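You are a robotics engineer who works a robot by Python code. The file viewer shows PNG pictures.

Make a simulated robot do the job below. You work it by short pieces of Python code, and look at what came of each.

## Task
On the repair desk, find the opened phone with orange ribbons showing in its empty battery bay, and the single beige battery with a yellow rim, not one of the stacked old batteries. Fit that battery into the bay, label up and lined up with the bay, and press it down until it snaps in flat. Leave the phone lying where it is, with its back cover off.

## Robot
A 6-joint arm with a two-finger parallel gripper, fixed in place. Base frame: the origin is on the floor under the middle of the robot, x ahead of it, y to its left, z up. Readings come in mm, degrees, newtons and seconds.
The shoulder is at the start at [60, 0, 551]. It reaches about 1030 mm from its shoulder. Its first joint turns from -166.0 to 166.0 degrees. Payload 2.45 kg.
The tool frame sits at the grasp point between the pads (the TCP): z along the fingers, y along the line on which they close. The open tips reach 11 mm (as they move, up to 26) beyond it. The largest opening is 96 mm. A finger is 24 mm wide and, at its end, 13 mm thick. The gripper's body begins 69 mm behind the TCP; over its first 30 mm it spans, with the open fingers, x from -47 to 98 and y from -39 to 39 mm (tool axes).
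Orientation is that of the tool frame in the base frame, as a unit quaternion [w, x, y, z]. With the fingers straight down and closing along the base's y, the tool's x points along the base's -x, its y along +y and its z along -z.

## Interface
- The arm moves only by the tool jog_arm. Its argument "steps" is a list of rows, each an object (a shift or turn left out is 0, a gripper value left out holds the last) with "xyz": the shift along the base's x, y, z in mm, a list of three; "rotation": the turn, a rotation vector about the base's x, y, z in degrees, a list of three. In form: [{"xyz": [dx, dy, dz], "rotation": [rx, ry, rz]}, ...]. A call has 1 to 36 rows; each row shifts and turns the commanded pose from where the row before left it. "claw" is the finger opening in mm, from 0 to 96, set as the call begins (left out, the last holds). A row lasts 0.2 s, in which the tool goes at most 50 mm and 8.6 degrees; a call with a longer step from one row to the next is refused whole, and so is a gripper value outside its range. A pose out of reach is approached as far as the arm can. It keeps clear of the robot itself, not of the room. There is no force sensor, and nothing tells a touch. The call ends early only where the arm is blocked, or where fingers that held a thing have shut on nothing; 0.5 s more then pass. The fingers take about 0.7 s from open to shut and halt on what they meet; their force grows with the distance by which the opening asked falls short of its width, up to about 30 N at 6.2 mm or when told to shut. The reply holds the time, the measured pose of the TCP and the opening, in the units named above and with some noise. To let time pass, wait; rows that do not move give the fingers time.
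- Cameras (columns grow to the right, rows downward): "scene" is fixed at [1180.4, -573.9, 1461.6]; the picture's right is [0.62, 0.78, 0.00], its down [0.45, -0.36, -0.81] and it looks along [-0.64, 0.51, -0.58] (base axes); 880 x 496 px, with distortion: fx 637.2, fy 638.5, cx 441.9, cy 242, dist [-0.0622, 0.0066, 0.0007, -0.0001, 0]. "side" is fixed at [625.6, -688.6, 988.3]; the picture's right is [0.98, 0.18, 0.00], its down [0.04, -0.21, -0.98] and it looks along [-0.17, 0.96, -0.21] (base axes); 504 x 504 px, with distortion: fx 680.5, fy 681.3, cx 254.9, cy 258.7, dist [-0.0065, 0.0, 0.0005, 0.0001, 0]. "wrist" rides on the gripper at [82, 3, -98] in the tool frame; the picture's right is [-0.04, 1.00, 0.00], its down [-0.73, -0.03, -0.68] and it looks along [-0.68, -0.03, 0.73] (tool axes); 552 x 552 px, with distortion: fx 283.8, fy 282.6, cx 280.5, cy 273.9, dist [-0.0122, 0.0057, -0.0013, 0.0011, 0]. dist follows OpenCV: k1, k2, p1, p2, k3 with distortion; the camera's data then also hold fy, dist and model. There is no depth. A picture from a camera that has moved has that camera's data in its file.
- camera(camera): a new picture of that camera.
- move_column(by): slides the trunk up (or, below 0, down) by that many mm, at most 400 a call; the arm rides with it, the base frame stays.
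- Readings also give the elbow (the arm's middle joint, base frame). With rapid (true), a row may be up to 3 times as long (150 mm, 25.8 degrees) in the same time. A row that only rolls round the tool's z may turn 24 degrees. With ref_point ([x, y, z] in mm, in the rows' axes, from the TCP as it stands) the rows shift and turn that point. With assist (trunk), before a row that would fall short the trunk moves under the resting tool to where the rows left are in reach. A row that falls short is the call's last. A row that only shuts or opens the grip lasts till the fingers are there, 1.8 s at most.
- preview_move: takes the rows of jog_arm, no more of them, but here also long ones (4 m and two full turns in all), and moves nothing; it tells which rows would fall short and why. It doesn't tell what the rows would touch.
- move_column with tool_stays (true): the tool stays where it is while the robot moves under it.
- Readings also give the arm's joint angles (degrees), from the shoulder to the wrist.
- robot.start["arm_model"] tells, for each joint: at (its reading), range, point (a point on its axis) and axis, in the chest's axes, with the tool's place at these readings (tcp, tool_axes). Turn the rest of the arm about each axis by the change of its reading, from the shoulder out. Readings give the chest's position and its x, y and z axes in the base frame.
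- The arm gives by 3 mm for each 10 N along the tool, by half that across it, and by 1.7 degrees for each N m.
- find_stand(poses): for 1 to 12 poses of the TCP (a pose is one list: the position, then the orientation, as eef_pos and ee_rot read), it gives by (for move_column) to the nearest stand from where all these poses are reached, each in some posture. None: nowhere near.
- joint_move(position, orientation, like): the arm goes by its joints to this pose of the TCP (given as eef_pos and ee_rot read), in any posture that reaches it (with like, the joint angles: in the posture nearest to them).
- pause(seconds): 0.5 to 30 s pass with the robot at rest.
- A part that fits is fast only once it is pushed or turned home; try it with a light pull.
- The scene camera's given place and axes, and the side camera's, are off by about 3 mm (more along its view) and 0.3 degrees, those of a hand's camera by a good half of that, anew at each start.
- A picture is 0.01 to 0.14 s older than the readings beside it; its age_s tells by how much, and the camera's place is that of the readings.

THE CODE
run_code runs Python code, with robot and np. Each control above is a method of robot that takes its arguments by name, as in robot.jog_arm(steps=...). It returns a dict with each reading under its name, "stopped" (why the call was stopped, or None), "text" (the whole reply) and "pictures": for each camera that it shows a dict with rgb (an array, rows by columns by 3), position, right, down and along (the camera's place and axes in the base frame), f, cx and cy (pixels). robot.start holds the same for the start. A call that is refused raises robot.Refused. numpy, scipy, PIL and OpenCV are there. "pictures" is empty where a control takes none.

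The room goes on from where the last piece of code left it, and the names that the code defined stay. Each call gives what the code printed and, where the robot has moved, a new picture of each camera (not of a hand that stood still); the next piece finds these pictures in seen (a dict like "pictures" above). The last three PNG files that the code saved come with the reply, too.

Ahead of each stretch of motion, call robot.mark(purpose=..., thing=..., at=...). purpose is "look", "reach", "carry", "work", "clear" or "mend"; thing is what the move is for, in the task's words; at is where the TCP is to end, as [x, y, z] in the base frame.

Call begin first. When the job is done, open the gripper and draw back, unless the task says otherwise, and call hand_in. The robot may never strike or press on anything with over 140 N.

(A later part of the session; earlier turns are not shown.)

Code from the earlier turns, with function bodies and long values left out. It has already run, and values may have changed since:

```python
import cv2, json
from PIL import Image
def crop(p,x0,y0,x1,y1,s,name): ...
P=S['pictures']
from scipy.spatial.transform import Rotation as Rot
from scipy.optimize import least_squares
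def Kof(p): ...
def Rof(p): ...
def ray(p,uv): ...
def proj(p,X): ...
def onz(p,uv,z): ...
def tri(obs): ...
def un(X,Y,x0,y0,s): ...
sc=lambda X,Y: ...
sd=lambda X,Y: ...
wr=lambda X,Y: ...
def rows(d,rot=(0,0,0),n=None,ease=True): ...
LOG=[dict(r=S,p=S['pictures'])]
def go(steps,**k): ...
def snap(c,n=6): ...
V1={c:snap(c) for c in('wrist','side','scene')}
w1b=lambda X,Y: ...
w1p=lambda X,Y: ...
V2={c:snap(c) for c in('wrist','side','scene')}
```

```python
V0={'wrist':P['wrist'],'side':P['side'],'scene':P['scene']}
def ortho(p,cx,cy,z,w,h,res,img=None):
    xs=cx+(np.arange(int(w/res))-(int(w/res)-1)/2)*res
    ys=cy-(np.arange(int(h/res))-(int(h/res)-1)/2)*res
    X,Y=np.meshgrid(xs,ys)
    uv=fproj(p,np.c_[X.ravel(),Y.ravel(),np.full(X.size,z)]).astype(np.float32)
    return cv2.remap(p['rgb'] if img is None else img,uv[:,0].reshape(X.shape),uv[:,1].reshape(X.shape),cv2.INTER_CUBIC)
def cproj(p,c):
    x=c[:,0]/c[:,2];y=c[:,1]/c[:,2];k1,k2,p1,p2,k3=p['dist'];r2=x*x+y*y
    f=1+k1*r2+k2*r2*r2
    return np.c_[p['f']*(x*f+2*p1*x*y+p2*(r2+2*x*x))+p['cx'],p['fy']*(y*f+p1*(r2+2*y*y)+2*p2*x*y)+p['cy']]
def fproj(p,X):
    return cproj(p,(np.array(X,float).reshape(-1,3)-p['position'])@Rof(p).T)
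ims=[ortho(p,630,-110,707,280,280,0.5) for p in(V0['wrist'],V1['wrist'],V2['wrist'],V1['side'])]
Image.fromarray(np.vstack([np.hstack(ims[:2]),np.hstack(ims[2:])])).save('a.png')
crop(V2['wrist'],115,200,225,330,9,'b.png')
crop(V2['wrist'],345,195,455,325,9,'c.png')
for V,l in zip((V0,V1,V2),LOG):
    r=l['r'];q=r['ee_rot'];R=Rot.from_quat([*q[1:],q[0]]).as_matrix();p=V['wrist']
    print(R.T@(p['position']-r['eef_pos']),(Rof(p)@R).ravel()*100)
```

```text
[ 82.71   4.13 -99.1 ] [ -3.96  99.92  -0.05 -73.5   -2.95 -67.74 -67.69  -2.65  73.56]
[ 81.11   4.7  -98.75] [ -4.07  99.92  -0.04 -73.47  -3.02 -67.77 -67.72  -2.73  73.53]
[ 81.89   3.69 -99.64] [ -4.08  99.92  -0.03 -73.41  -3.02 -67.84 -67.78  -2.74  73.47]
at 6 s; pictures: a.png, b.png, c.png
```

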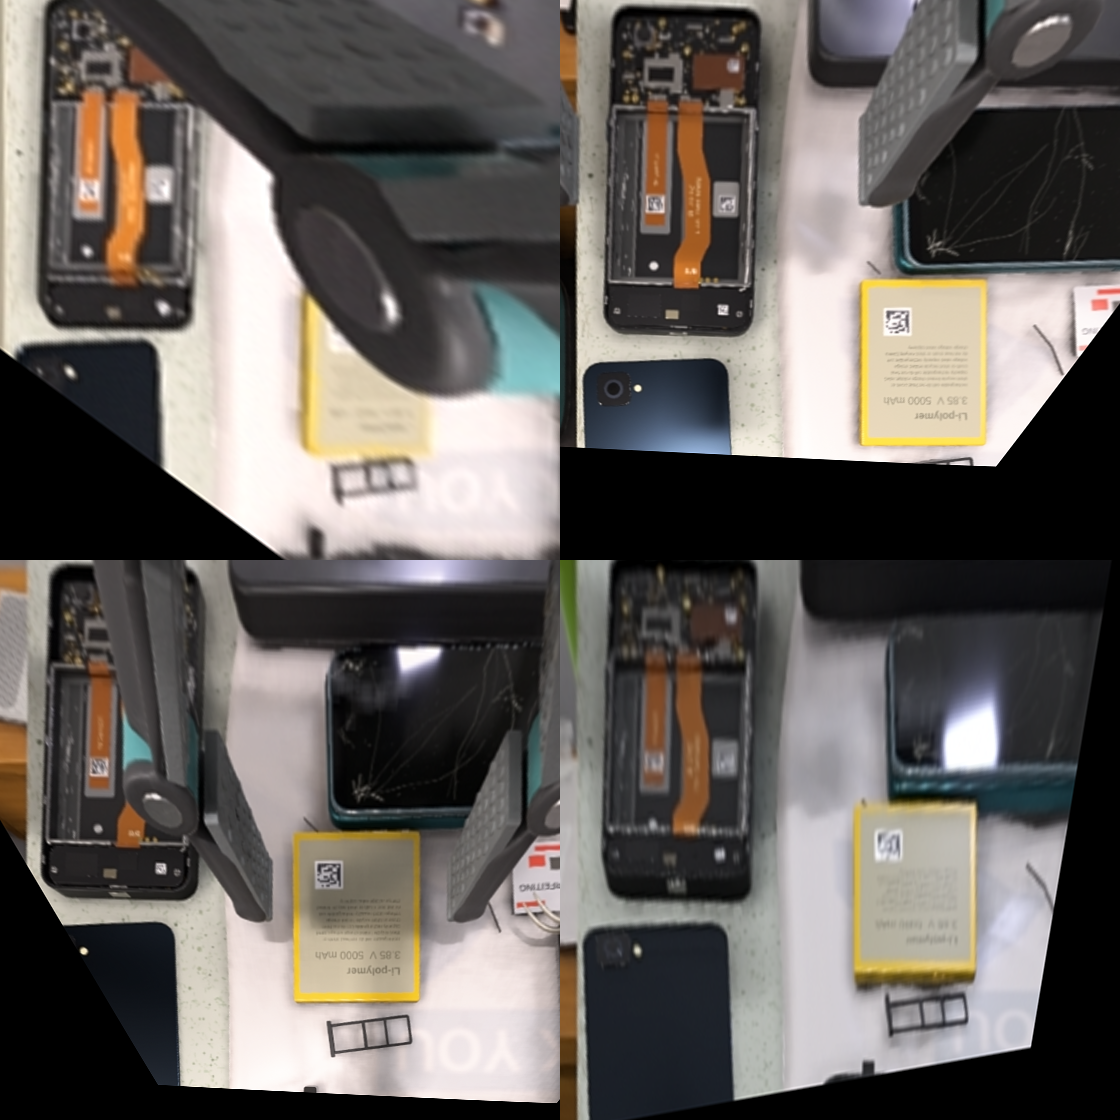

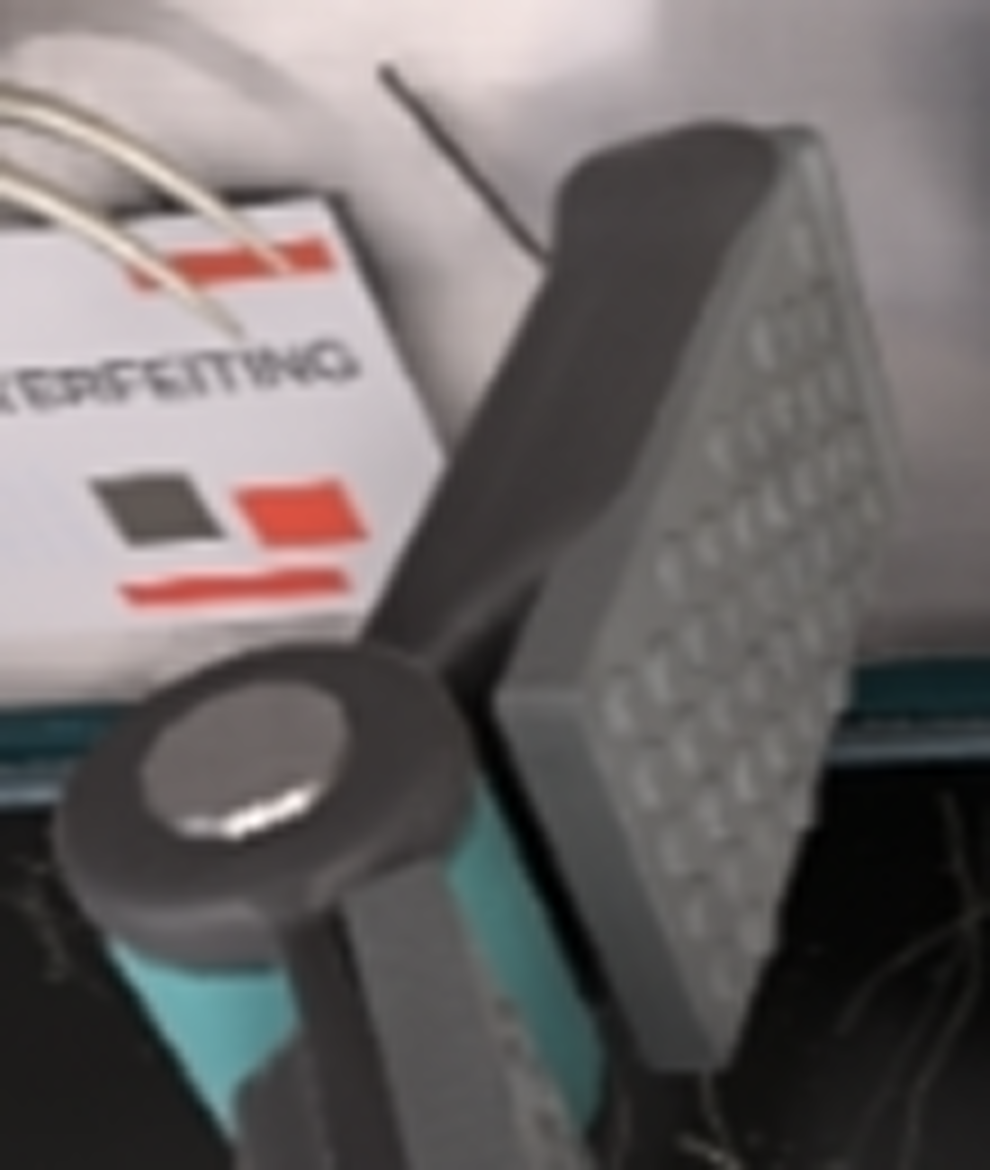

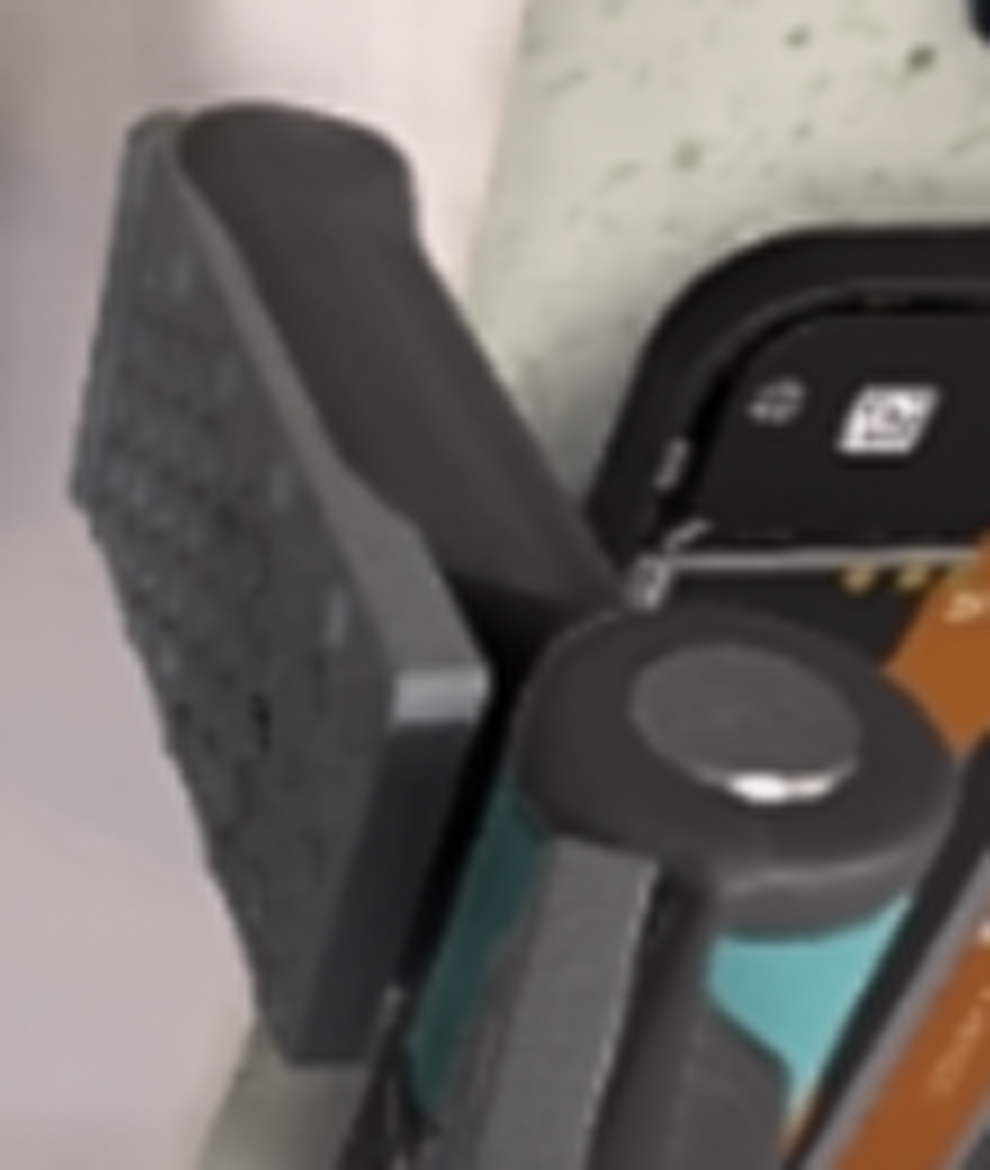

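```python
CAM={'w0':V0['wrist'],'w1':V1['wrist'],'w2':V2['wrist'],'sd':V1['side'],'sc':V0['scene']}
EEF={'w0':LOG[0]['r'],'w1':LOG[1]['r'],'w2':LOG[2]['r']}
def gray(p): return cv2.cvtColor(p['rgb'],cv2.COLOR_RGB2GRAY).astype(np.float32)
def match(pr,pt,X,w,h,srch,blur=0.5,res=0.2,chan=gray):
    a=ortho(pr,X[0],X[1],X[2],w,h,res,chan(pr)); b=ortho(pt,X[0],X[1],X[2],w+2*srch,h+2*srch,res,chan(pt))
    a=cv2.GaussianBlur(a,(0,0),blur/res); b=cv2.GaussianBlur(b,(0,0),0.3/res)
    m=cv2.matchTemplate(b,a,cv2.TM_CCOEFF_NORMED)
    j,i=np.unravel_index(np.argmax(m[1:-1,1:-1]),m[1:-1,1:-1].shape);j+=1;i+=1
    sp=lambda l,c,r:0.5*(l-r)/(l-2*c+r)
    dx=(i+sp(*m[j,i-1:i+2])-(m.shape[1]-1)/2)*res; dy=-(j+sp(*m[j-1:j+2,i])-(m.shape[0]-1)/2)*res
    return fproj(pt,np.array(X)+[dx,dy,0])[0],m[j,i],(dx,dy)
# name: ref view, pixel, z, w,h, other views
F={'bqr':('w2',(308.2,242),709.5,18,18,['w1','sd','sc']),
 'btxt':('w2',(280,177),709.5,44,18,['w1','sd']),
 'dot':('w1',(275.2,146.2),706.3,9,9,['w0','w2','sd','sc']),
 'gold':('w1',(313,141),706.3,10,8,['w0','w2','sd']),
 'wdot':('w1',(324.4,175),702,8,7,['w0','w2','sc']),
 'qr2':('w1',(321.3,212),702,20,18,['w0','w2','sd','sc']),
 'qr':('w1',(277.4,216),702,15,22,['w0','sd','sc']),
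 'flash':('w1',(345,73),702,8,8,['w0','w2','sd','sc']),
 'chip':('w1',(314.5,271.5),707,22,20,['w0','sd']),
 'stk':('w1',(277.4,276),707,10,12,['sd','sc']),
 'sim':('w2',(268,94),705,46,22,['w0','sd','sc']),
 'purple':('w1',(226,311),724,14,14,['w2','sd','sc']),
 'speck':('w1',(359,225.4),699,8,8,['w0','w2','sd']),
 'card':('w2',(140,259),706,22,18,['sc']),
 'wire':('w2',(157.5,207.5),705,6,6,['w1','sd']),
}
OBS={};X0={}
def rough(k):
    p=dict(CAM[k])
    if k=='sd': p['position']=p['position']+[3.5,-8.5,0]
    if k=='sc':
        d=np.array([571.7,-124.6,706.3])-onz(*sc(237,404),706.3); p['position']=p['position']+d
    return p
def collect(cams,srch):
    for n,(rv,uv,z,w,h,vs) in F.items():
        z=X0[n][2] if n in X0 else z
        X=onz(cams[rv],uv,z);X0[n]=X;OBS[n]={rv:np.array(uv,float)};s=n+' '+str(X)
        for v in vs:
            u,c,d=match(cams[rv],cams[v],X,w,h,srch,blur=0.5 if v in('w1','w2') else 0.8)
            s+=f' | {v} {c:.2f} {d[0]:.1f},{d[1]:.1f}'
            if c>0.6: OBS[n][v]=u
        print(s)
collect({k:rough(k) for k in CAM},5)
```

```text
bqr [ 654.6  -129.53  709.5 ] | w1 0.82 2.9,-2.4 | sd 0.70 2.9,2.9 | sc 0.72 -0.5,-1.8
btxt [ 669.92 -171.62  709.5 ] | w1 0.60 2.4,-1.9 | sd 0.20 1.9,3.0
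dot [ 571.59 -124.7   706.3 ] | w0 0.95 0.8,-0.0 | w2 0.99 -1.5,1.0 | sd 0.98 1.8,0.4 | sc 0.96 0.9,0.1
gold [ 545.86 -126.9   706.3 ] | w0 0.97 1.4,-0.1 | w2 0.99 -1.5,0.8 | sd 0.95 2.3,0.5
wdot [ 536.17 -100.74  702.  ] | w0 0.97 1.0,-0.1 | w2 0.99 -1.6,0.9 | sc 0.98 0.9,0.0
qr2 [536.87 -69.19 702.  ] | w0 0.94 0.8,-1.0 | w2 0.98 -1.7,1.0 | sd 0.98 2.1,0.7 | sc 0.97 1.1,-0.4
qr [573.19 -67.07 702.  ] | w0 0.96 0.6,-0.3 | sd 0.97 1.9,0.0 | sc 0.92 0.7,-0.6
flash [ 527.6  -163.58  702.  ] | w0 0.91 0.4,1.4 | w2 0.99 -0.8,0.3 | sd 0.96 2.5,-1.0 | sc 0.98 1.7,0.2
chip [540.7   -7.21 707.  ] | w0 0.89 -1.6,3.5 | sd 0.90 2.3,-3.7
stk [576.59  -2.88 707.  ] | sd 0.97 2.0,-3.5 | sc 0.98 2.2,-1.1
sim [ 673.55 -207.71  705.  ] | w0 0.80 4.0,-4.5 | sd 0.79 2.2,5.1 | sc 0.82 -1.7,1.2
purple [630.13  27.55 724.  ] | w2 0.98 -3.1,3.7 | sd 0.96 0.4,3.0 | sc 0.98 -1.9,-3.6
speck [503.12 -52.61 699.  ] | w0 0.94 1.5,-1.1 | w2 0.68 -2.5,1.2 | sd 0.91 2.1,1.0
card [ 765.15 -118.13  706.  ] | sc 0.85 -3.4,-2.5
wire [ 740.99 -154.8   705.  ] | w1 0.61 0.9,0.3 | sd 0.77 4.2,-3.6
at 6 s; pictures: none, as the robot has not moved
```

```python
def crop2(items,s,name,gamma=1.0):
    out=[]
    for p,x0,y0,w,h in items:
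        im=p['rgb'][y0:y0+h,x0:x0+w]
        im=(255*(im/255.)**gamma).astype(np.uint8)
        out.append(cv2.resize(im,None,fx=s,fy=s,interpolation=cv2.INTER_CUBIC))
    Image.fromarray(np.hstack(out)).save(name)
crop2([(V0['wrist'],70,220,120,130),(V0['wrist'],380,210,120,130)],5,'a.png',0.7)
crop2([(V1['wrist'],100,205,120,130),(V1['wrist'],355,200,120,130)],5,'b.png',0.7)
crop2([(V2['side'],348,360,40,85),(V2['side'],458,360,40,85)],12,'c.png',0.6)
```

```text
at 6 s; pictures: a.png, b.png, c.png
```

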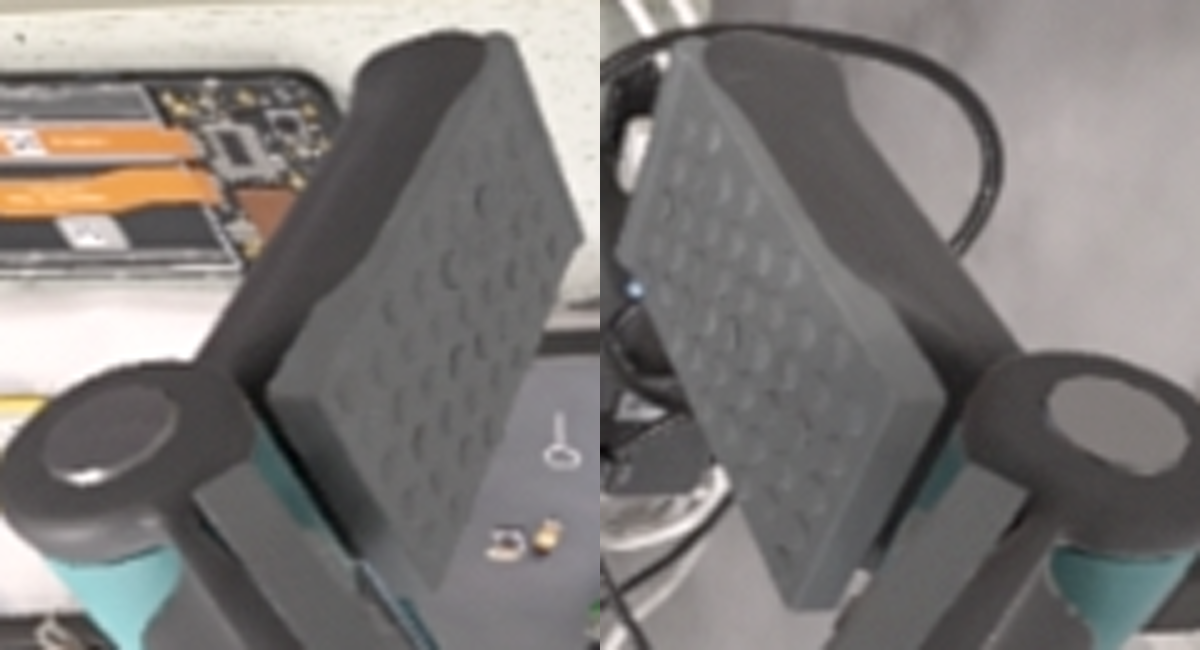

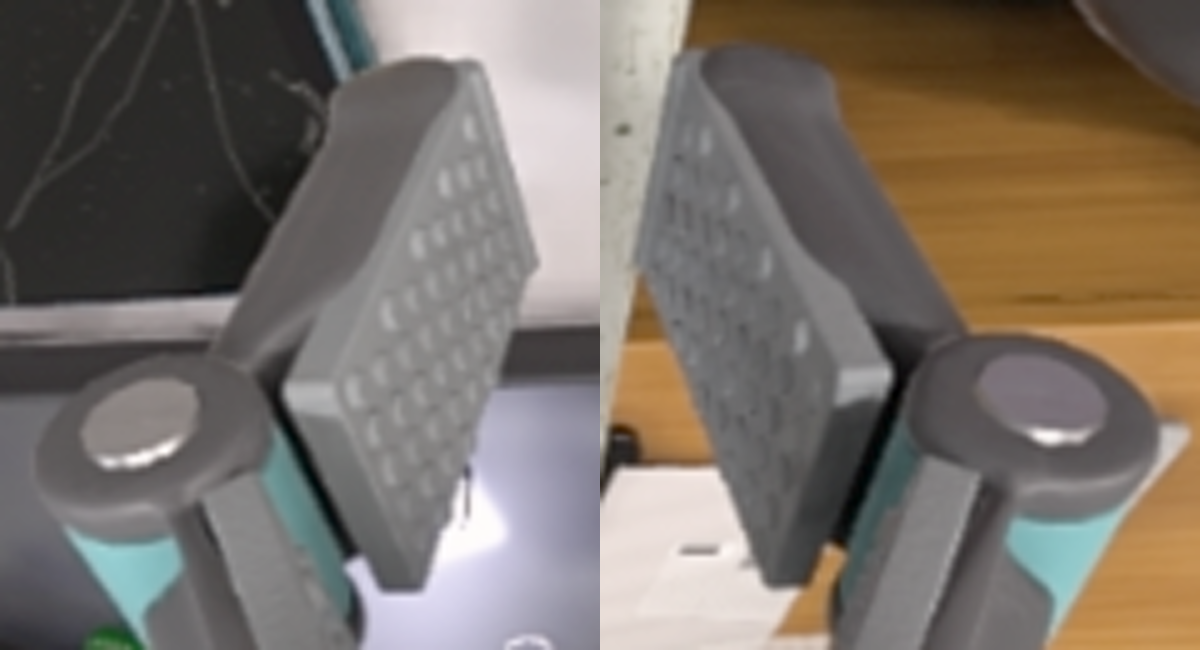

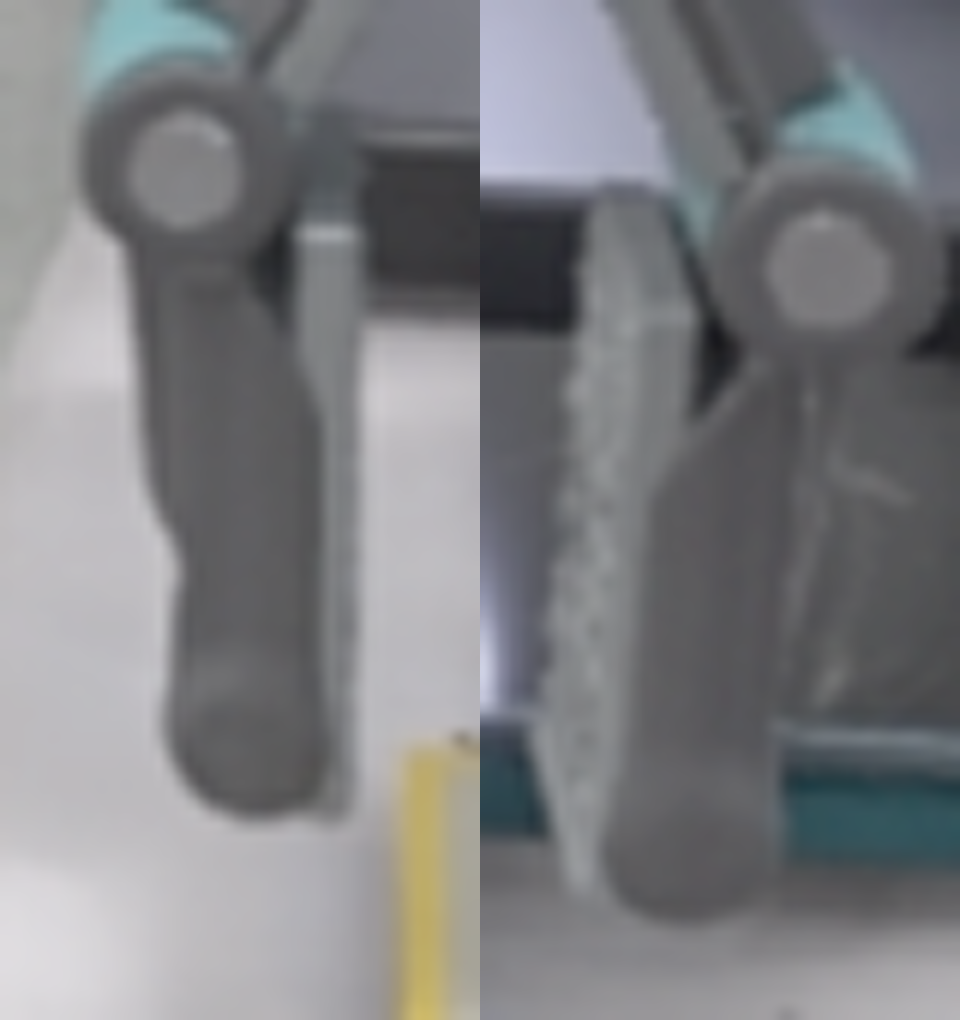

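```python
# nominal hand-eye
def Rq(q): return Rot.from_quat([*q[1:],q[0]]).as_matrix()
Rs=[Rof(CAM[k])@Rq(EEF[k]['ee_rot']) for k in EEF]
Rct=Rot.from_matrix(Rs).mean().as_matrix()   # tool->cam
tct=np.array([82,3.4,-98.4])
GO=[] # (camera, view, side, point, uv)
def addg(cam,view,sgn,x0,y0,s,off,**pts):
    for n,(X,Y) in pts.items(): GO.append((cam,view,sgn,n,un(X-off,Y,x0,y0,s)))
addg('w','w0',-1,70,220,5,0,disc=(112,432),fb=(510,33),rb=(585,240),ft=(298,398),rt=(438,592))
addg('w','w0',1,380,210,5,600,disc=(1119,424),fb=(675,38),rb=(616,255),ft=(895,398),rt=(787,610))
addg('w','w1',-1,100,205,5,0,disc=(140,419),fb=(480,59),rb=(540,267),ft=(335,385),rt=(423,591))
addg('w','w1',1,355,200,5,600,disc=(1041,394),fb=(678,52),rb=(635,268),ft=(838,377),rt=(767,587))
addg('w','w2',-1,115,200,9,0,disc=(246,754),fb=(822,127),rb=(912,500),ft=(582,697),rt=(724,1072))
addg('w','w2',1,345,195,9,0,disc=(745,716),fb=(135,115),rb=(70,497),ft=(397,683),rt=(285,1065))
addg('sd','w1',1,225,230,6,0,disc=(123,322),ft=(200,347))
addg('sd','w1',-1,225,230,6,0,disc=(841,352),ft=(757,372))
addg('sd','w2',1,348,360,12,0,disc=(185,172),ft=(358,235),fb=(350,828))
addg('sd','w2',-1,458,360,12,480,disc=(829,273),ft=(630,315),rt=(595,190))
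addg('sd','w0',1,110,30,6,0,fb=(537,749),rb=(632,750))
WID={'w0':96.1,'w1':78,'w2':70}
def BA(verbose=True):
    wv=[k for k in CAM if k[0]=='w']; names=[n for n in OBS if len(OBS[n])>1]
    def unpack(x):
        i=0;d={}
        for k in ['he','sd','sc']+wv: d[k]=x[i:i+6];i+=6
        g=x[i:i+6];i+=6
        e={k:x[i+3*j:i+3*j+3] for j,k in enumerate(wv)};i+=3*len(wv)
        pts={n:x[i+3*j:i+3*j+3] for j,n in enumerate(names)}
        Rc=Rct@Rot.from_rotvec(np.radians(d['he'][3:])).as_matrix().T; tc=tct+d['he'][:3]
        cams={};tools={}
        for k in CAM:
            p=dict(CAM[k]);dR=Rot.from_rotvec(np.radians(d[k][3:])).as_matrix()
            if k[0]=='w':
                Rt=Rof(p).T@Rct; tt=p['position']-Rt@tct
                Rt=dR@Rt; tt=tt+d[k][:3]; tools[k]=(Rt,tt)
                R=Rc@Rt.T; p['position']=tt+Rt@tc
            else:
                R=Rof(p)@dR.T; p['position']=p['position']+d[k][:3]
            p['right'],p['down'],p['along']=R; cams[k]=p
        return d,g,e,pts,cams,tools,(Rc,tc)
    def gp(g,e,view,sgn,n):
        xd,yd,zd,xp,yp,L=g;w=WID[view]/2+e[view][1];z=e[view][0]
        q={'disc':(xd,yd,zd),'fb':(xp,yp,0),'rb':(-xp,yp,0),'ft':(xp,yp,-L),'rt':(-xp,yp,-L)}[n]
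        return np.array([q[0],sgn*(w+q[1])+e[view][2],z+q[2]])
    def res(x,show=False):
        d,g,e,pts,cams,tools,_=unpack(x);r=[]
        r+=list(d['he']/[1.7,1.7,1.7,.17,.17,.17])
        for k in('sd','sc'): r+=list(d[k]/[4,4,4,.3,.3,.3])
        for k in wv:
            r+=list(d[k]/[.5,.5,.5,.08,.08,.08]); r+=list((tools[k][1]-EEF[k]['eef_pos'])/0.6)
            r+=[(e[k][0]-20)/30,e[k][1]/(0.2 if WID[k]>65 else 1),e[k][2]/0.2]
        r+=[(e['w0'][0]-11)/0.5,(g[4]-0.3)/0.4]
        for k in CAM:
            ns=[n for n in names if k in OBS[n]]
            if not ns: continue
            er=fproj(cams[k],[pts[n] for n in ns])-np.array([OBS[n][k] for n in ns])
            if show: print(k,{n:tuple(np.round(a,1).tolist()) for n,a in zip(ns,er) if np.abs(a).max()>0.35})
            r+=list(er.ravel()/0.2)
        for cam,view,sgn,n,uv in GO:
            Rt,tt=tools[view];X=tt+Rt@gp(g,e,view,sgn,n)
            er=fproj(cams[view if cam=='w' else cam],X)[0]-uv
            if show and np.abs(er).max()>0.7: print(cam,view,sgn,n,er)
            r+=list(er/(0.3 if n=='disc' else 0.6))
        return np.array(r)
    x=np.r_[np.zeros(6*(3+len(wv))),14,11,-47,11,0.3,43,np.tile([18,0,0],len(wv)),np.ravel([X0[n] for n in names])]
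    s=least_squares(res,x,loss='soft_l1',f_scale=1.5)
    out=unpack(s.x); sd_=unpack(np.sqrt(np.diag(np.linalg.inv(s.jac.T@s.jac))))
    d,g,e,pts,cams,tools,he=out
    if verbose:
        res(s.x,True);print('cost',s.cost,len(s.fun)-len(x))
        for k in d: print(k,d[k])
        print('g',g);print('e',e)
        for k in tools: print(k,tools[k][1],EEF[k]['eef_pos'],'x',tools[k][0][:,0]*57.3,'z',tools[k][0][:,2]*57.3)
        for n in pts: print(n,pts[n],sd_[3][n])
    for n in pts: X0[n]=pts[n]
    return out
B=BA(False)
collect(B[4],2.5)
B=BA()
```

```text
bqr [ 656.41 -131.06  712.22] | w1 0.79 0.0,0.0 | sd 0.69 -0.0,-0.1 | sc 0.69 -0.0,-0.1
btxt [ 671.05 -171.37  711.83] | w1 0.60 -0.0,-0.1 | sd 0.19 -0.4,-0.3
dot [ 573.18 -123.07  706.31] | w0 0.95 0.1,-0.1 | w2 0.99 0.0,0.1 | sd 0.98 -0.1,0.0 | sc 0.96 0.2,-0.0
gold [ 547.82 -125.22  706.38] | w0 0.97 0.4,-0.1 | w2 0.99 0.1,-0.0 | sd 0.95 0.2,0.0
wdot [538.25 -99.4  702.09] | w0 0.97 0.1,0.0 | w2 0.99 0.0,0.0 | sc 0.98 -0.0,0.1
qr2 [538.98 -68.45 702.36] | w0 0.94 -0.3,-0.3 | w2 0.98 0.1,-0.1 | sd 0.98 0.0,0.1 | sc 0.97 0.2,0.1
qr [574.75 -66.27 702.08] | w0 0.96 -0.0,-0.1 | sd 0.98 0.1,-0.1 | sc 0.92 -0.0,0.1
flash [ 529.6  -161.22  701.14] | w0 0.91 0.1,0.0 | w2 0.99 0.1,-0.0 | sd 0.96 0.0,0.1 | sc 0.98 0.1,-0.1
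chip [542.47  -5.04 704.68] | w0 0.89 -0.3,0.0 | sd 0.90 -0.1,0.1
stk [578.24  -1.19 705.04] | sd 0.97 -0.2,-0.2 | sc 0.98 -0.4,0.2
sim [ 674.45 -206.21  708.02] | w0 0.83 -0.6,0.3 | sd 0.83 -0.2,0.0 | sc 0.84 -0.3,-0.0
purple [630.07  23.95 726.09] | w2 0.98 0.1,0.1 | sd 0.96 -0.0,0.1 | sc 0.98 0.1,-0.2
speck [505.8  -52.26 699.72] | w0 0.94 -0.1,0.2 | w2 0.68 -0.2,-0.1 | sd 0.91 -0.1,-0.0
card [ 762.88 -119.95  708.2 ] | sc 0.81 0.1,0.0
wire [ 742.26 -152.3   701.9 ] | w1 0.61 0.9,0.3 | sd 0.17 1.3,0.3
w0 {}
w1 {'wire': (0.2, -0.4)}
w2 {}
sd {}
sc {}
w w0 -1 rb [-1.18 -1.15]
w w0 -1 ft [ 5.17 -0.73]
w w0 -1 rt [1.2  1.75]
w w0 1 fb [2.02 0.46]
w w0 1 rb [ 2.37 -0.86]
w w0 1 ft [-1.04  0.01]
w w0 1 rt [-0.51  1.34]
w w1 -1 fb [-1.32  0.13]
w w1 -1 rb [-1.98 -1.54]
w w1 -1 rt [1.12 0.96]
w w1 1 fb [ 1.05 -0.28]
w w1 1 rb [ 1.48 -2.17]
w w1 1 ft [-0.7  -0.52]
w w1 1 rt [-1.35  1.15]
w w2 -1 fb [-2.07 -0.15]
w w2 -1 rb [-1.89 -1.78]
w w2 -1 rt [1.25 0.2 ]
w w2 1 fb [1.52 0.08]
w w2 1 rb [ 1.79 -1.32]
w w2 1 ft [-1.18 -0.21]
w w2 1 rt [-1.37  0.92]
sd w2 1 fb [-1.32 -0.46]
sd w2 -1 rt [-0.14 -1.34]
cost 107.89187403787312 153
he [-2.85 -1.64  2.64 -0.15 -0.01  0.07]
sd [ 2.43 -3.71 -0.82 -0.08  0.01 -0.06]
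sc [ 3.51  6.69 -0.46  0.15 -0.25 -0.03]
w0 [ 0.41 -0.3  -0.12 -0.08 -0.09  0.02]
w1 [ 0.58 -0.24 -0.34  0.    0.05  0.  ]
w2 [-0.08 -0.18 -0.37  0.05 -0.01 -0.01]
g [ 13.38  13.   -47.49  11.89   1.34  43.33]
e {'w0': array([10.82, -0.01,  0.17]), 'w1': array([18.26,  0.08, -0.02]), 'w2': array([20.64,  0.06, -0.07])}
w0 [380.25 240.61 934.64] [380.6, 240.1, 934.1] x [-57.3    0.05  -0.05] z [  0.05  -0.07 -57.3 ]
w1 [ 569.21 -110.16  809.71] [569.9, -110.8, 809.7] x [ -0.34 -57.3   -0.24] z [  0.03   0.24 -57.3 ]
w2 [ 670.67 -151.81  751.43] [671.0, -151.8, 750.5] x [ -0.28 -57.3   -0.33] z [ -0.06   0.33 -57.3 ]
bqr [ 656.44 -131.1   712.26] [0.35 0.46 0.73]
dot [ 573.22 -122.99  706.28] [0.35 0.44 0.72]
gold [ 547.95 -125.17  706.34] [0.37 0.44 0.72]
wdot [538.29 -99.34 702.06] [0.38 0.45 0.72]
qr2 [539.05 -68.48 702.34] [0.37 0.46 0.71]
qr [574.81 -66.27 702.06] [0.36 0.45 0.71]
flash [ 529.63 -161.15  701.05] [0.4  0.45 0.73]
chip [542.46  -5.03 704.66] [0.38 0.46 0.7 ]
stk [578.23  -1.32 705.12] [0.38 0.64 0.78]
sim [ 674.46 -206.09  708.01] [0.38 0.48 0.76]
purple [630.17  23.7  726.23] [0.36 0.65 0.76]
speck [505.72 -52.22 699.68] [0.4  0.46 0.7 ]
card [ 762.89 -119.79  708.09] [0.49 0.57 0.85]
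wire [ 741.88 -152.55  702.92] [0.55 0.56 0.94]
at 6 s; pictures: none, as the robot has not moved
```

```python
def yel(p):
    f=p['rgb'].astype(np.float32); return (f[...,0]+f[...,1])/2-f[...,2]
def samp(img,uv):
    uv=np.asarray(uv,np.float32); return cv2.remap(img,uv[...,0],uv[...,1],cv2.INTER_CUBIC)
def fit_edge(p,img,A,Bp,sign,half=1.5,nseg=8,m=0.08):
    # A,Bp 3D ends on a horizontal plane; normal = left of A->B; finds max of sign*gradient
    A=np.array(A,float);Bp=np.array(Bp,float);t=(Bp-A);L=np.linalg.norm(t);t/=L;n=np.array([-t[1],t[0],0])
    off=np.arange(-half,half+1e-6,0.05);S_=[];O=[]
    for k in range(nseg):
        s=L*(m+(1-2*m)*(k+np.linspace(0,1,25))/nseg)
        X=A+s[:,None,None]*t+off[None,:,None]*n
        pr=samp(img,fproj(p,X.reshape(-1,3)).reshape(len(s),len(off),2)).mean(0)
        g=sign*np.gradient(pr);g=np.convolve(g,np.ones(5)/5,'same');i=np.argmax(g);w=np.clip(g-0.4*g[i],0,None)
        S_.append(s.mean());O.append((w*off).sum()/w.sum())
    c=np.polyfit(S_,O,1)
    return A+c[1]*n,Bp+(c[1]+c[0]*L)*n,np.std(O-np.polyval(c,S_))
def quad(p,img,C,sign,half=1.5,it=2):
    for _ in range(it):
        E=[fit_edge(p,img,C[i],C[(i+1)%4],sign,half) for i in range(4)]
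        N=[]
        for i in range(4):
            a,b,_=E[i-1];c,d,_=E[i]
            s=np.linalg.solve(np.c_[(b-a)[:2],-(d-c)[:2]],(c-a)[:2]);N.append(a+s[0]*(b-a))
        C=np.array(N)
    return C,[e[2] for e in E]
cams=B[4]
C0=np.array([onz(cams['w2'],un(X,Y,150,90,4),712.2) for X,Y in[(764,211),(296,237),(381,708),(721,694)]])
for k in('w1','w2','sd'):
    C,s=quad(cams[k],yel(CAM[k]),C0,-1);print(k,C[:,:2].ravel(),np.array(s))
    for i in range(4):
        OBS.setdefault(f'L{i}',{})[k]=fproj(cams[k],C[i])[0];X0[f'L{i}']=C[i]
OBS.pop('wire');F.pop('wire')
GO=[g for g in GO if g[:4]!=('w','w0',-1,'ft')]
def BA(verbose=True):
    wv=[k for k in CAM if k[0]=='w']; names=[n for n in OBS if len(OBS[n])>1]
    def unpack(x):
        i=0;d={}
        for k in ['he','sd','sc']+wv: d[k]=x[i:i+6];i+=6
        g=x[i:i+8];i+=8
        e={k:x[i+3*j:i+3*j+3] for j,k in enumerate(wv)};i+=3*len(wv)
        pts={n:x[i+3*j:i+3*j+3] for j,n in enumerate(names)}
        Rc=Rct@Rot.from_rotvec(np.radians(d['he'][3:])).as_matrix().T; tc=tct+d['he'][:3]
        cams={};tools={}
        for k in CAM:
            p=dict(CAM[k]);dR=Rot.from_rotvec(np.radians(d[k][3:])).as_matrix()
            if k[0]=='w':
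                Rt=Rof(p).T@Rct; tt=p['position']-Rt@tct
                Rt=dR@Rt; tt=tt+d[k][:3]; tools[k]=(Rt,tt)
                R=Rc@Rt.T; p['position']=tt+Rt@tc
            else:
                R=Rof(p)@dR.T; p['position']=p['position']+d[k][:3]
            p['right'],p['down'],p['along']=R; cams[k]=p
        return d,g,e,pts,cams,tools,(Rc,tc)
    def gp(g,e,view,sgn,n):
        xd,yd,zd,xp,yp,L,yt,xt=g;w=WID[view]/2+e[view][1];z=e[view][0]
        q={'disc':(xd,yd,zd),'fb':(xp,yp,0),'rb':(-xp,yp,0),'ft':(xt,yt,-L),'rt':(-xt,yt,-L)}[n]
        return np.array([q[0],sgn*(w+q[1])+e[view][2],z+q[2]])
    def res(x,show=False):
        d,g,e,pts,cams,tools,_=unpack(x);r=[]
        r+=list(d['he']/[1.7,1.7,1.7,.17,.17,.17])
        for k in('sd','sc'): r+=list(d[k]/[4,4,4,.3,.3,.3])
        for k in wv:
            r+=list(d[k]/[.5,.5,.5,.08,.08,.08]); r+=list((tools[k][1]-EEF[k]['eef_pos'])/0.6)
            r+=[(e[k][0]-20)/30,e[k][1]/(0.2 if WID[k]>65 else 1),e[k][2]/0.2]
        r+=[(e['w0'][0]-11)/0.5,(g[4]-0.3)/0.6]
        for k in CAM:
            ns=[n for n in names if k in OBS[n]]
            if not ns: continue
            er=fproj(cams[k],[pts[n] for n in ns])-np.array([OBS[n][k] for n in ns])
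            if show: print(k,{n:tuple(np.round(a,1).tolist()) for n,a in zip(ns,er) if np.abs(a).max()>0.35})
            r+=list(er.ravel()/0.2)
        for cam,view,sgn,n,uv in GO:
            Rt,tt=tools[view];X=tt+Rt@gp(g,e,view,sgn,n)
            er=fproj(cams[view if cam=='w' else cam],X)[0]-uv
            if show and np.abs(er).max()>0.9: print(cam,view,sgn,n,er)
            r+=list(er/(0.3 if n=='disc' else 0.6))
        return np.array(r)
    x=np.r_[np.zeros(6*(3+len(wv))),14,11,-47,11,0.3,43,1,11,np.tile([18,0,0],len(wv)),np.ravel([X0[n] for n in names])]
    s=least_squares(res,x,loss='soft_l1',f_scale=1.5)
    out=unpack(s.x); sd_=unpack(np.sqrt(np.diag(np.linalg.inv(s.jac.T@s.jac))))
    d,g,e,pts,cams,tools,he=out
    if verbose:
        res(s.x,True);print('cost',s.cost,len(s.fun)-len(x))
        for k in d: print(k,d[k])
        print('g',g);print('e',e)
        for k in tools: print(k,tools[k][1],EEF[k]['eef_pos'],'x',tools[k][0][:,0]*57.3,'z',tools[k][0][:,2]*57.3)
        for n in pts: print(n,pts[n],sd_[3][n])
    for n in pts: X0[n]=pts[n]
    return out
B=BA()
cams=B[4]
zt=np.mean([B[3][f'L{i}'][2] for i in range(4)])
ims=[ortho(cams[k],671,-152,zt,76,100,0.15) for k in('w1','w2','sd')]
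Image.fromarray(np.hstack(ims)).save('a.png')
```

```text
w1 [ 642.29 -186.48  696.2  -186.39  696.39 -114.33  642.42 -114.23] [0.02 0.01 0.08 0.01]
w2 [ 642.59 -186.44  696.67 -186.46  696.55 -113.86  642.33 -114.13] [0.01 0.02 0.07 0.04]
sd [ 642.36 -186.77  696.44 -186.91  696.54 -114.25  642.71 -114.9 ] [0.04 0.06 0.13 0.03]
w0 {}
w1 {}
w2 {}
sd {}
sc {}
cost 37.285466600626954 160
he [-2.65 -1.61  3.37 -0.14 -0.13  0.08]
sd [ 2.47 -4.12 -2.34  0.03 -0.01 -0.05]
sc [ 3.4   5.26 -0.63  0.22 -0.28 -0.07]
w0 [ 0.37 -0.27 -0.17 -0.03 -0.04  0.01]
w1 [ 0.56 -0.29 -0.2  -0.03 -0.01  0.04]
w2 [-0.04 -0.16 -0.5   0.03  0.02 -0.04]
g [ 13.47  13.02 -46.83  12.32   0.43  42.36   1.81  11.6 ]
e {'w0': array([10.77, -0.03,  0.14]), 'w1': array([18.14,  0.05, -0.02]), 'w2': array([20.47,  0.  , -0.05])}
w0 [380.21 240.64 934.59] [380.6, 240.1, 934.1] x [-57.3    0.07  -0.  ] z [  0.    -0.02 -57.3 ]
w1 [ 569.19 -110.21  809.85] [569.9, -110.8, 809.7] x [ -0.31 -57.3   -0.21] z [  0.09   0.21 -57.3 ]
w2 [ 670.72 -151.79  751.3 ] [671.0, -151.8, 750.5] x [ -0.31 -57.3   -0.31] z [ -0.09   0.31 -57.3 ]
bqr [ 656.55 -130.98  711.75] [0.34 0.44 0.73]
dot [ 573.32 -122.84  705.75] [0.35 0.42 0.72]
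gold [ 548.05 -125.01  705.78] [0.37 0.43 0.72]
wdot [538.39 -99.16 701.54] [0.37 0.43 0.72]
qr2 [539.14 -68.28 701.86] [0.36 0.45 0.71]
qr [574.91 -66.08 701.62] [0.35 0.43 0.71]
flash [ 529.75 -161.    700.45] [0.39 0.44 0.73]
chip [542.52  -4.8  704.29] [0.38 0.45 0.7 ]
stk [578.31  -1.02 704.74] [0.37 0.62 0.78]
sim [ 674.48 -206.02  707.43] [0.37 0.47 0.76]
purple [630.27  24.07 725.84] [0.35 0.63 0.76]
speck [505.8 -52.  699.2] [0.39 0.45 0.7 ]
card [ 762.99 -119.67  707.39] [0.48 0.56 0.85]
L0 [ 642.57 -186.31  711.41] [0.35 0.45 0.74]
L1 [ 696.7  -186.24  711.26] [0.38 0.46 0.75]
L2 [ 696.59 -114.06  711.81] [0.37 0.46 0.75]
L3 [ 642.59 -113.98  711.52] [0.35 0.45 0.75]
at 6 s; pictures: a.png
```

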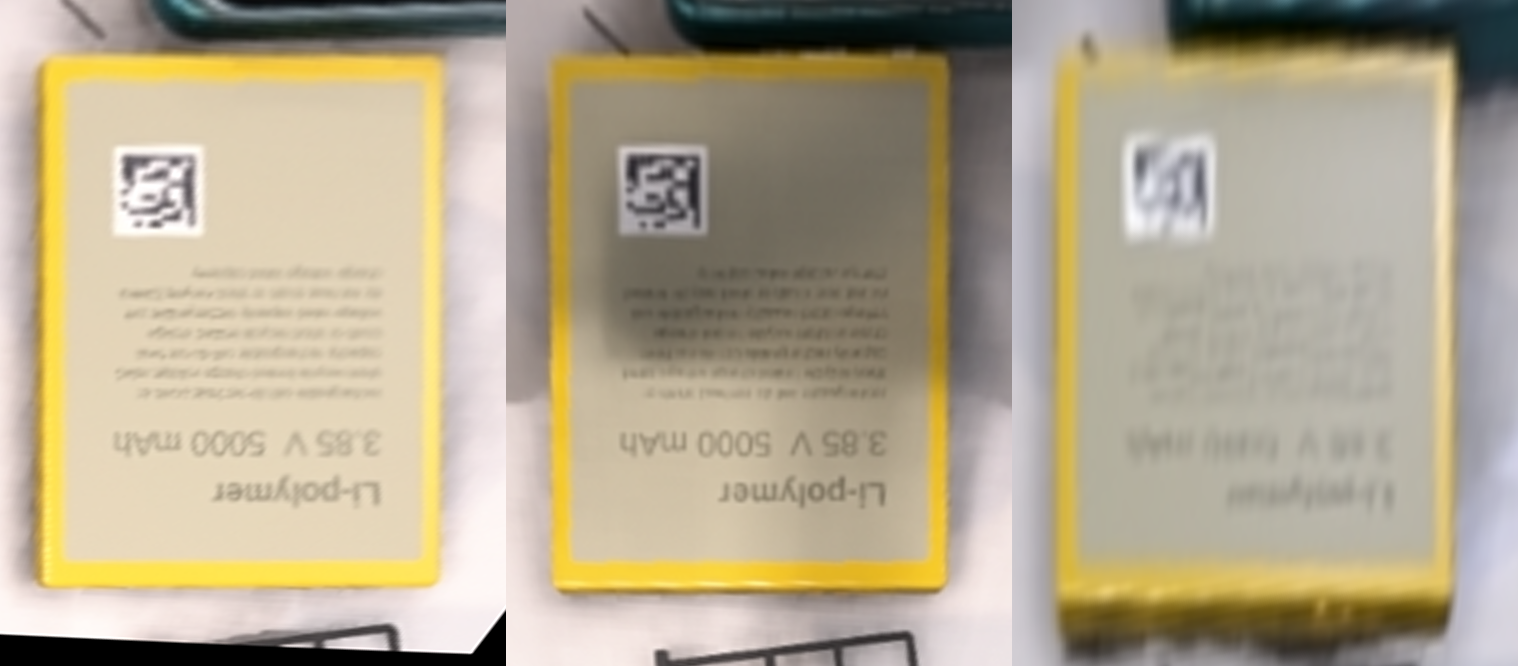

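```python
def gam(im,g=0.55): return (255*(im/255.)**g).astype(np.uint8)
def grid(im,cx,cy,res,step=5):
    im=im.copy();h,w=im.shape[:2]
    for x in np.arange(np.ceil((cx-w*res/2)/step)*step,cx+w*res/2,step):
        u=int(round((x-cx)/res+(w-1)/2));cv2.line(im,(u,0),(u,8),(255,0,0),1)
        if x%10==0: cv2.putText(im,str(int(x)),(u-14,22),0,0.4,(255,0,0),1)
    for y in np.arange(np.ceil((cy-h*res/2)/step)*step,cy+h*res/2,step):
        v=int(round(-(y-cy)/res+(h-1)/2));cv2.line(im,(0,v),(8,v),(255,0,0),1)
        if y%10==0: cv2.putText(im,str(int(y)),(10,v+4),0,0.4,(255,0,0),1)
    return im
o=lambda k,res:grid(gam(ortho(cams[k],552,-68,706.2,90,110,res)),552,-68,res)
Image.fromarray(o('w1',0.1)).save('a.png')
Image.fromarray(np.hstack([o('w2',0.125),o('sd',0.125)])).save('b.png')
Image.fromarray(np.hstack([o('w0',0.125),o('sc',0.125)])).save('c.png')
```

```text
at 6 s; pictures: a.png, b.png, c.png
```

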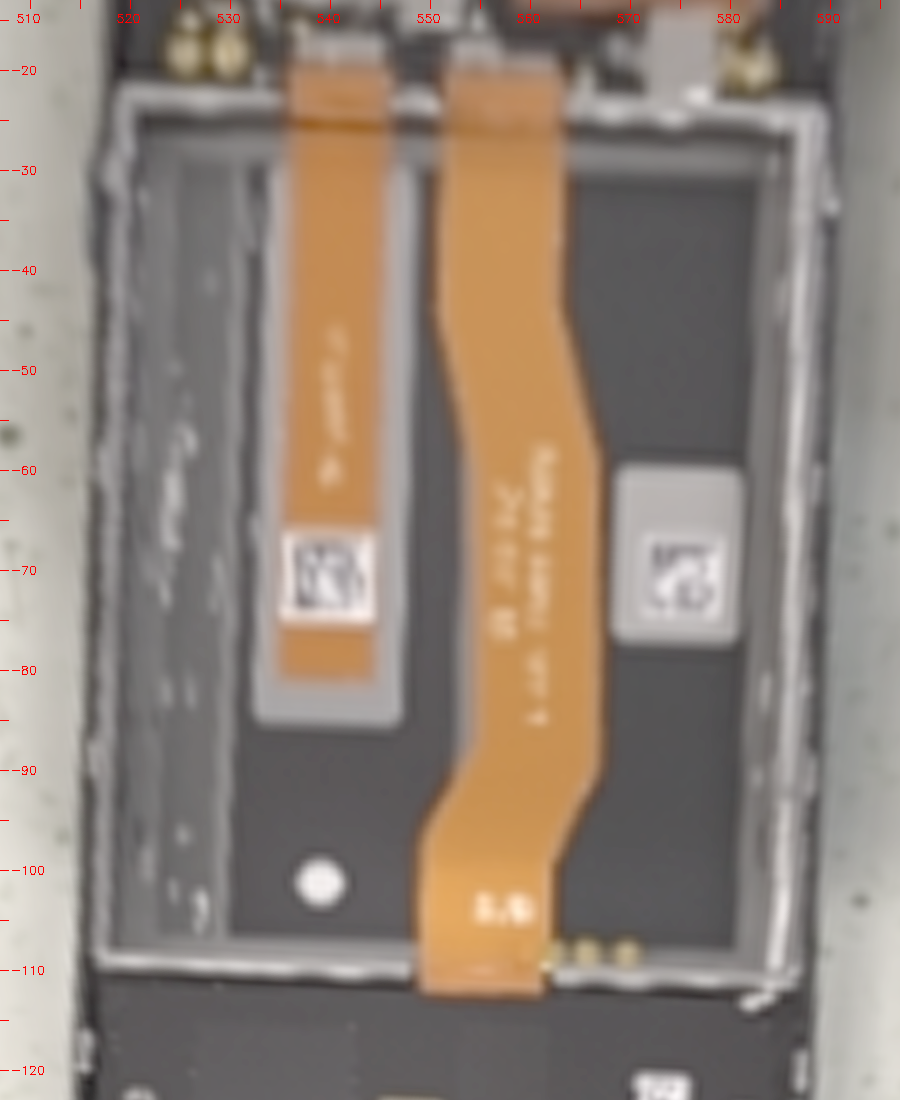

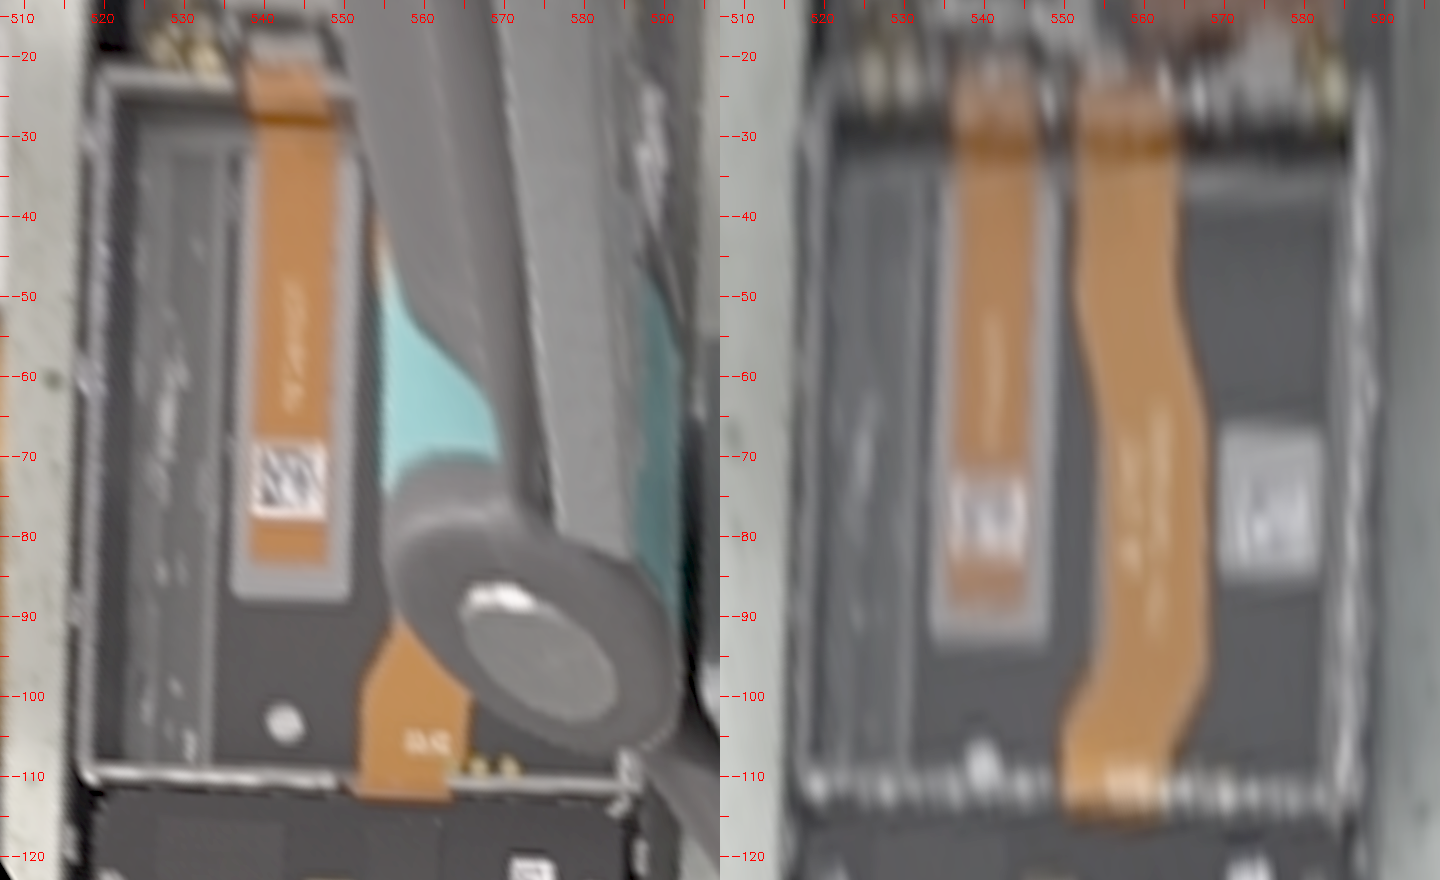

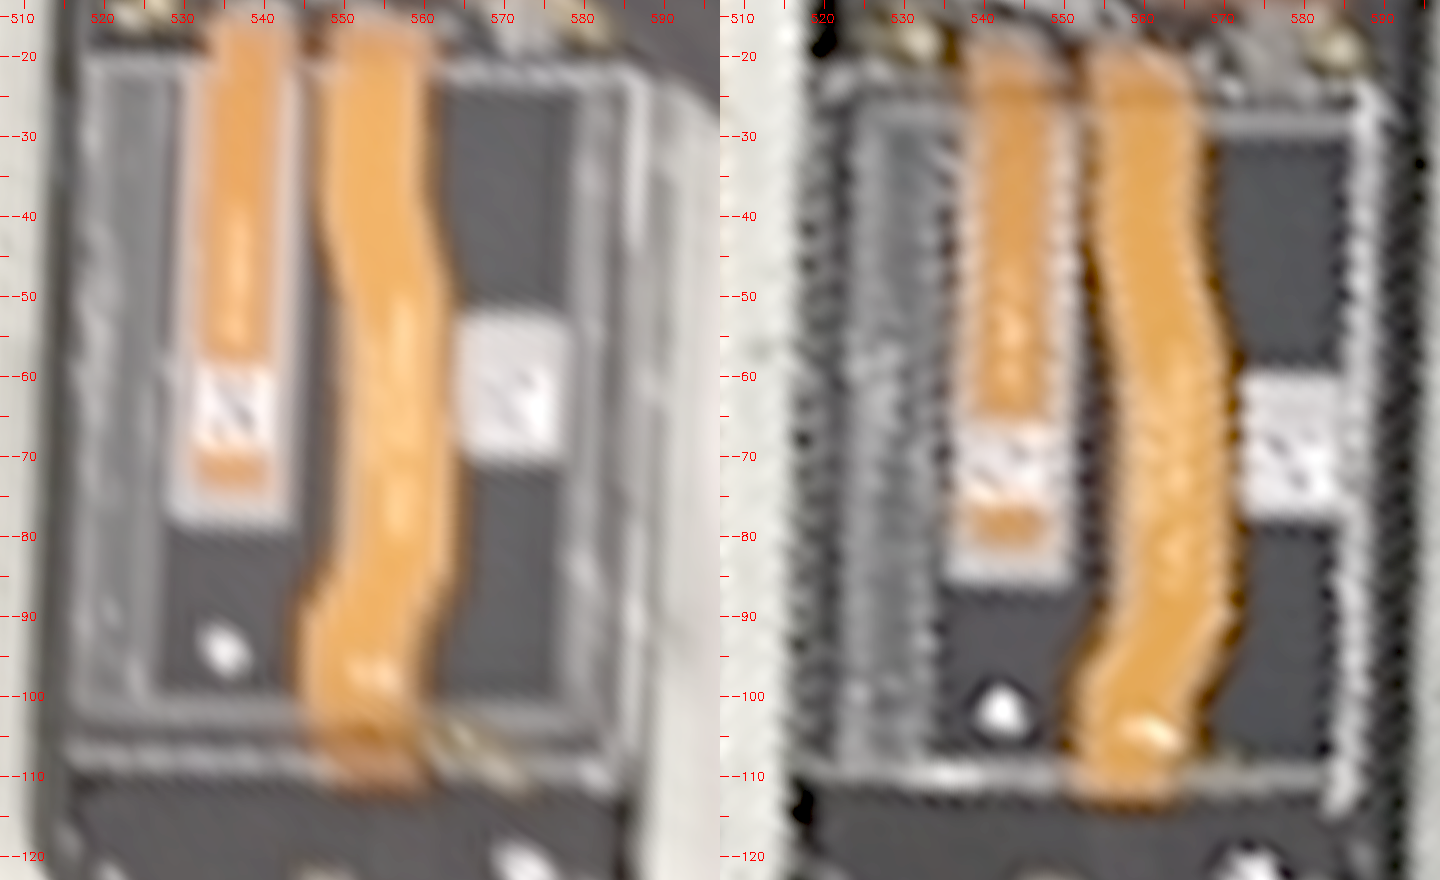

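```python
crop(V2['scene'],575,245,715,345,8,'a.png')
crop(V1['side'],350,260,504,345,7,'b.png')
crop(V0['wrist'],220,280,370,380,7,'c.png')
```

```text
at 6 s; pictures: a.png, b.png, c.png
```

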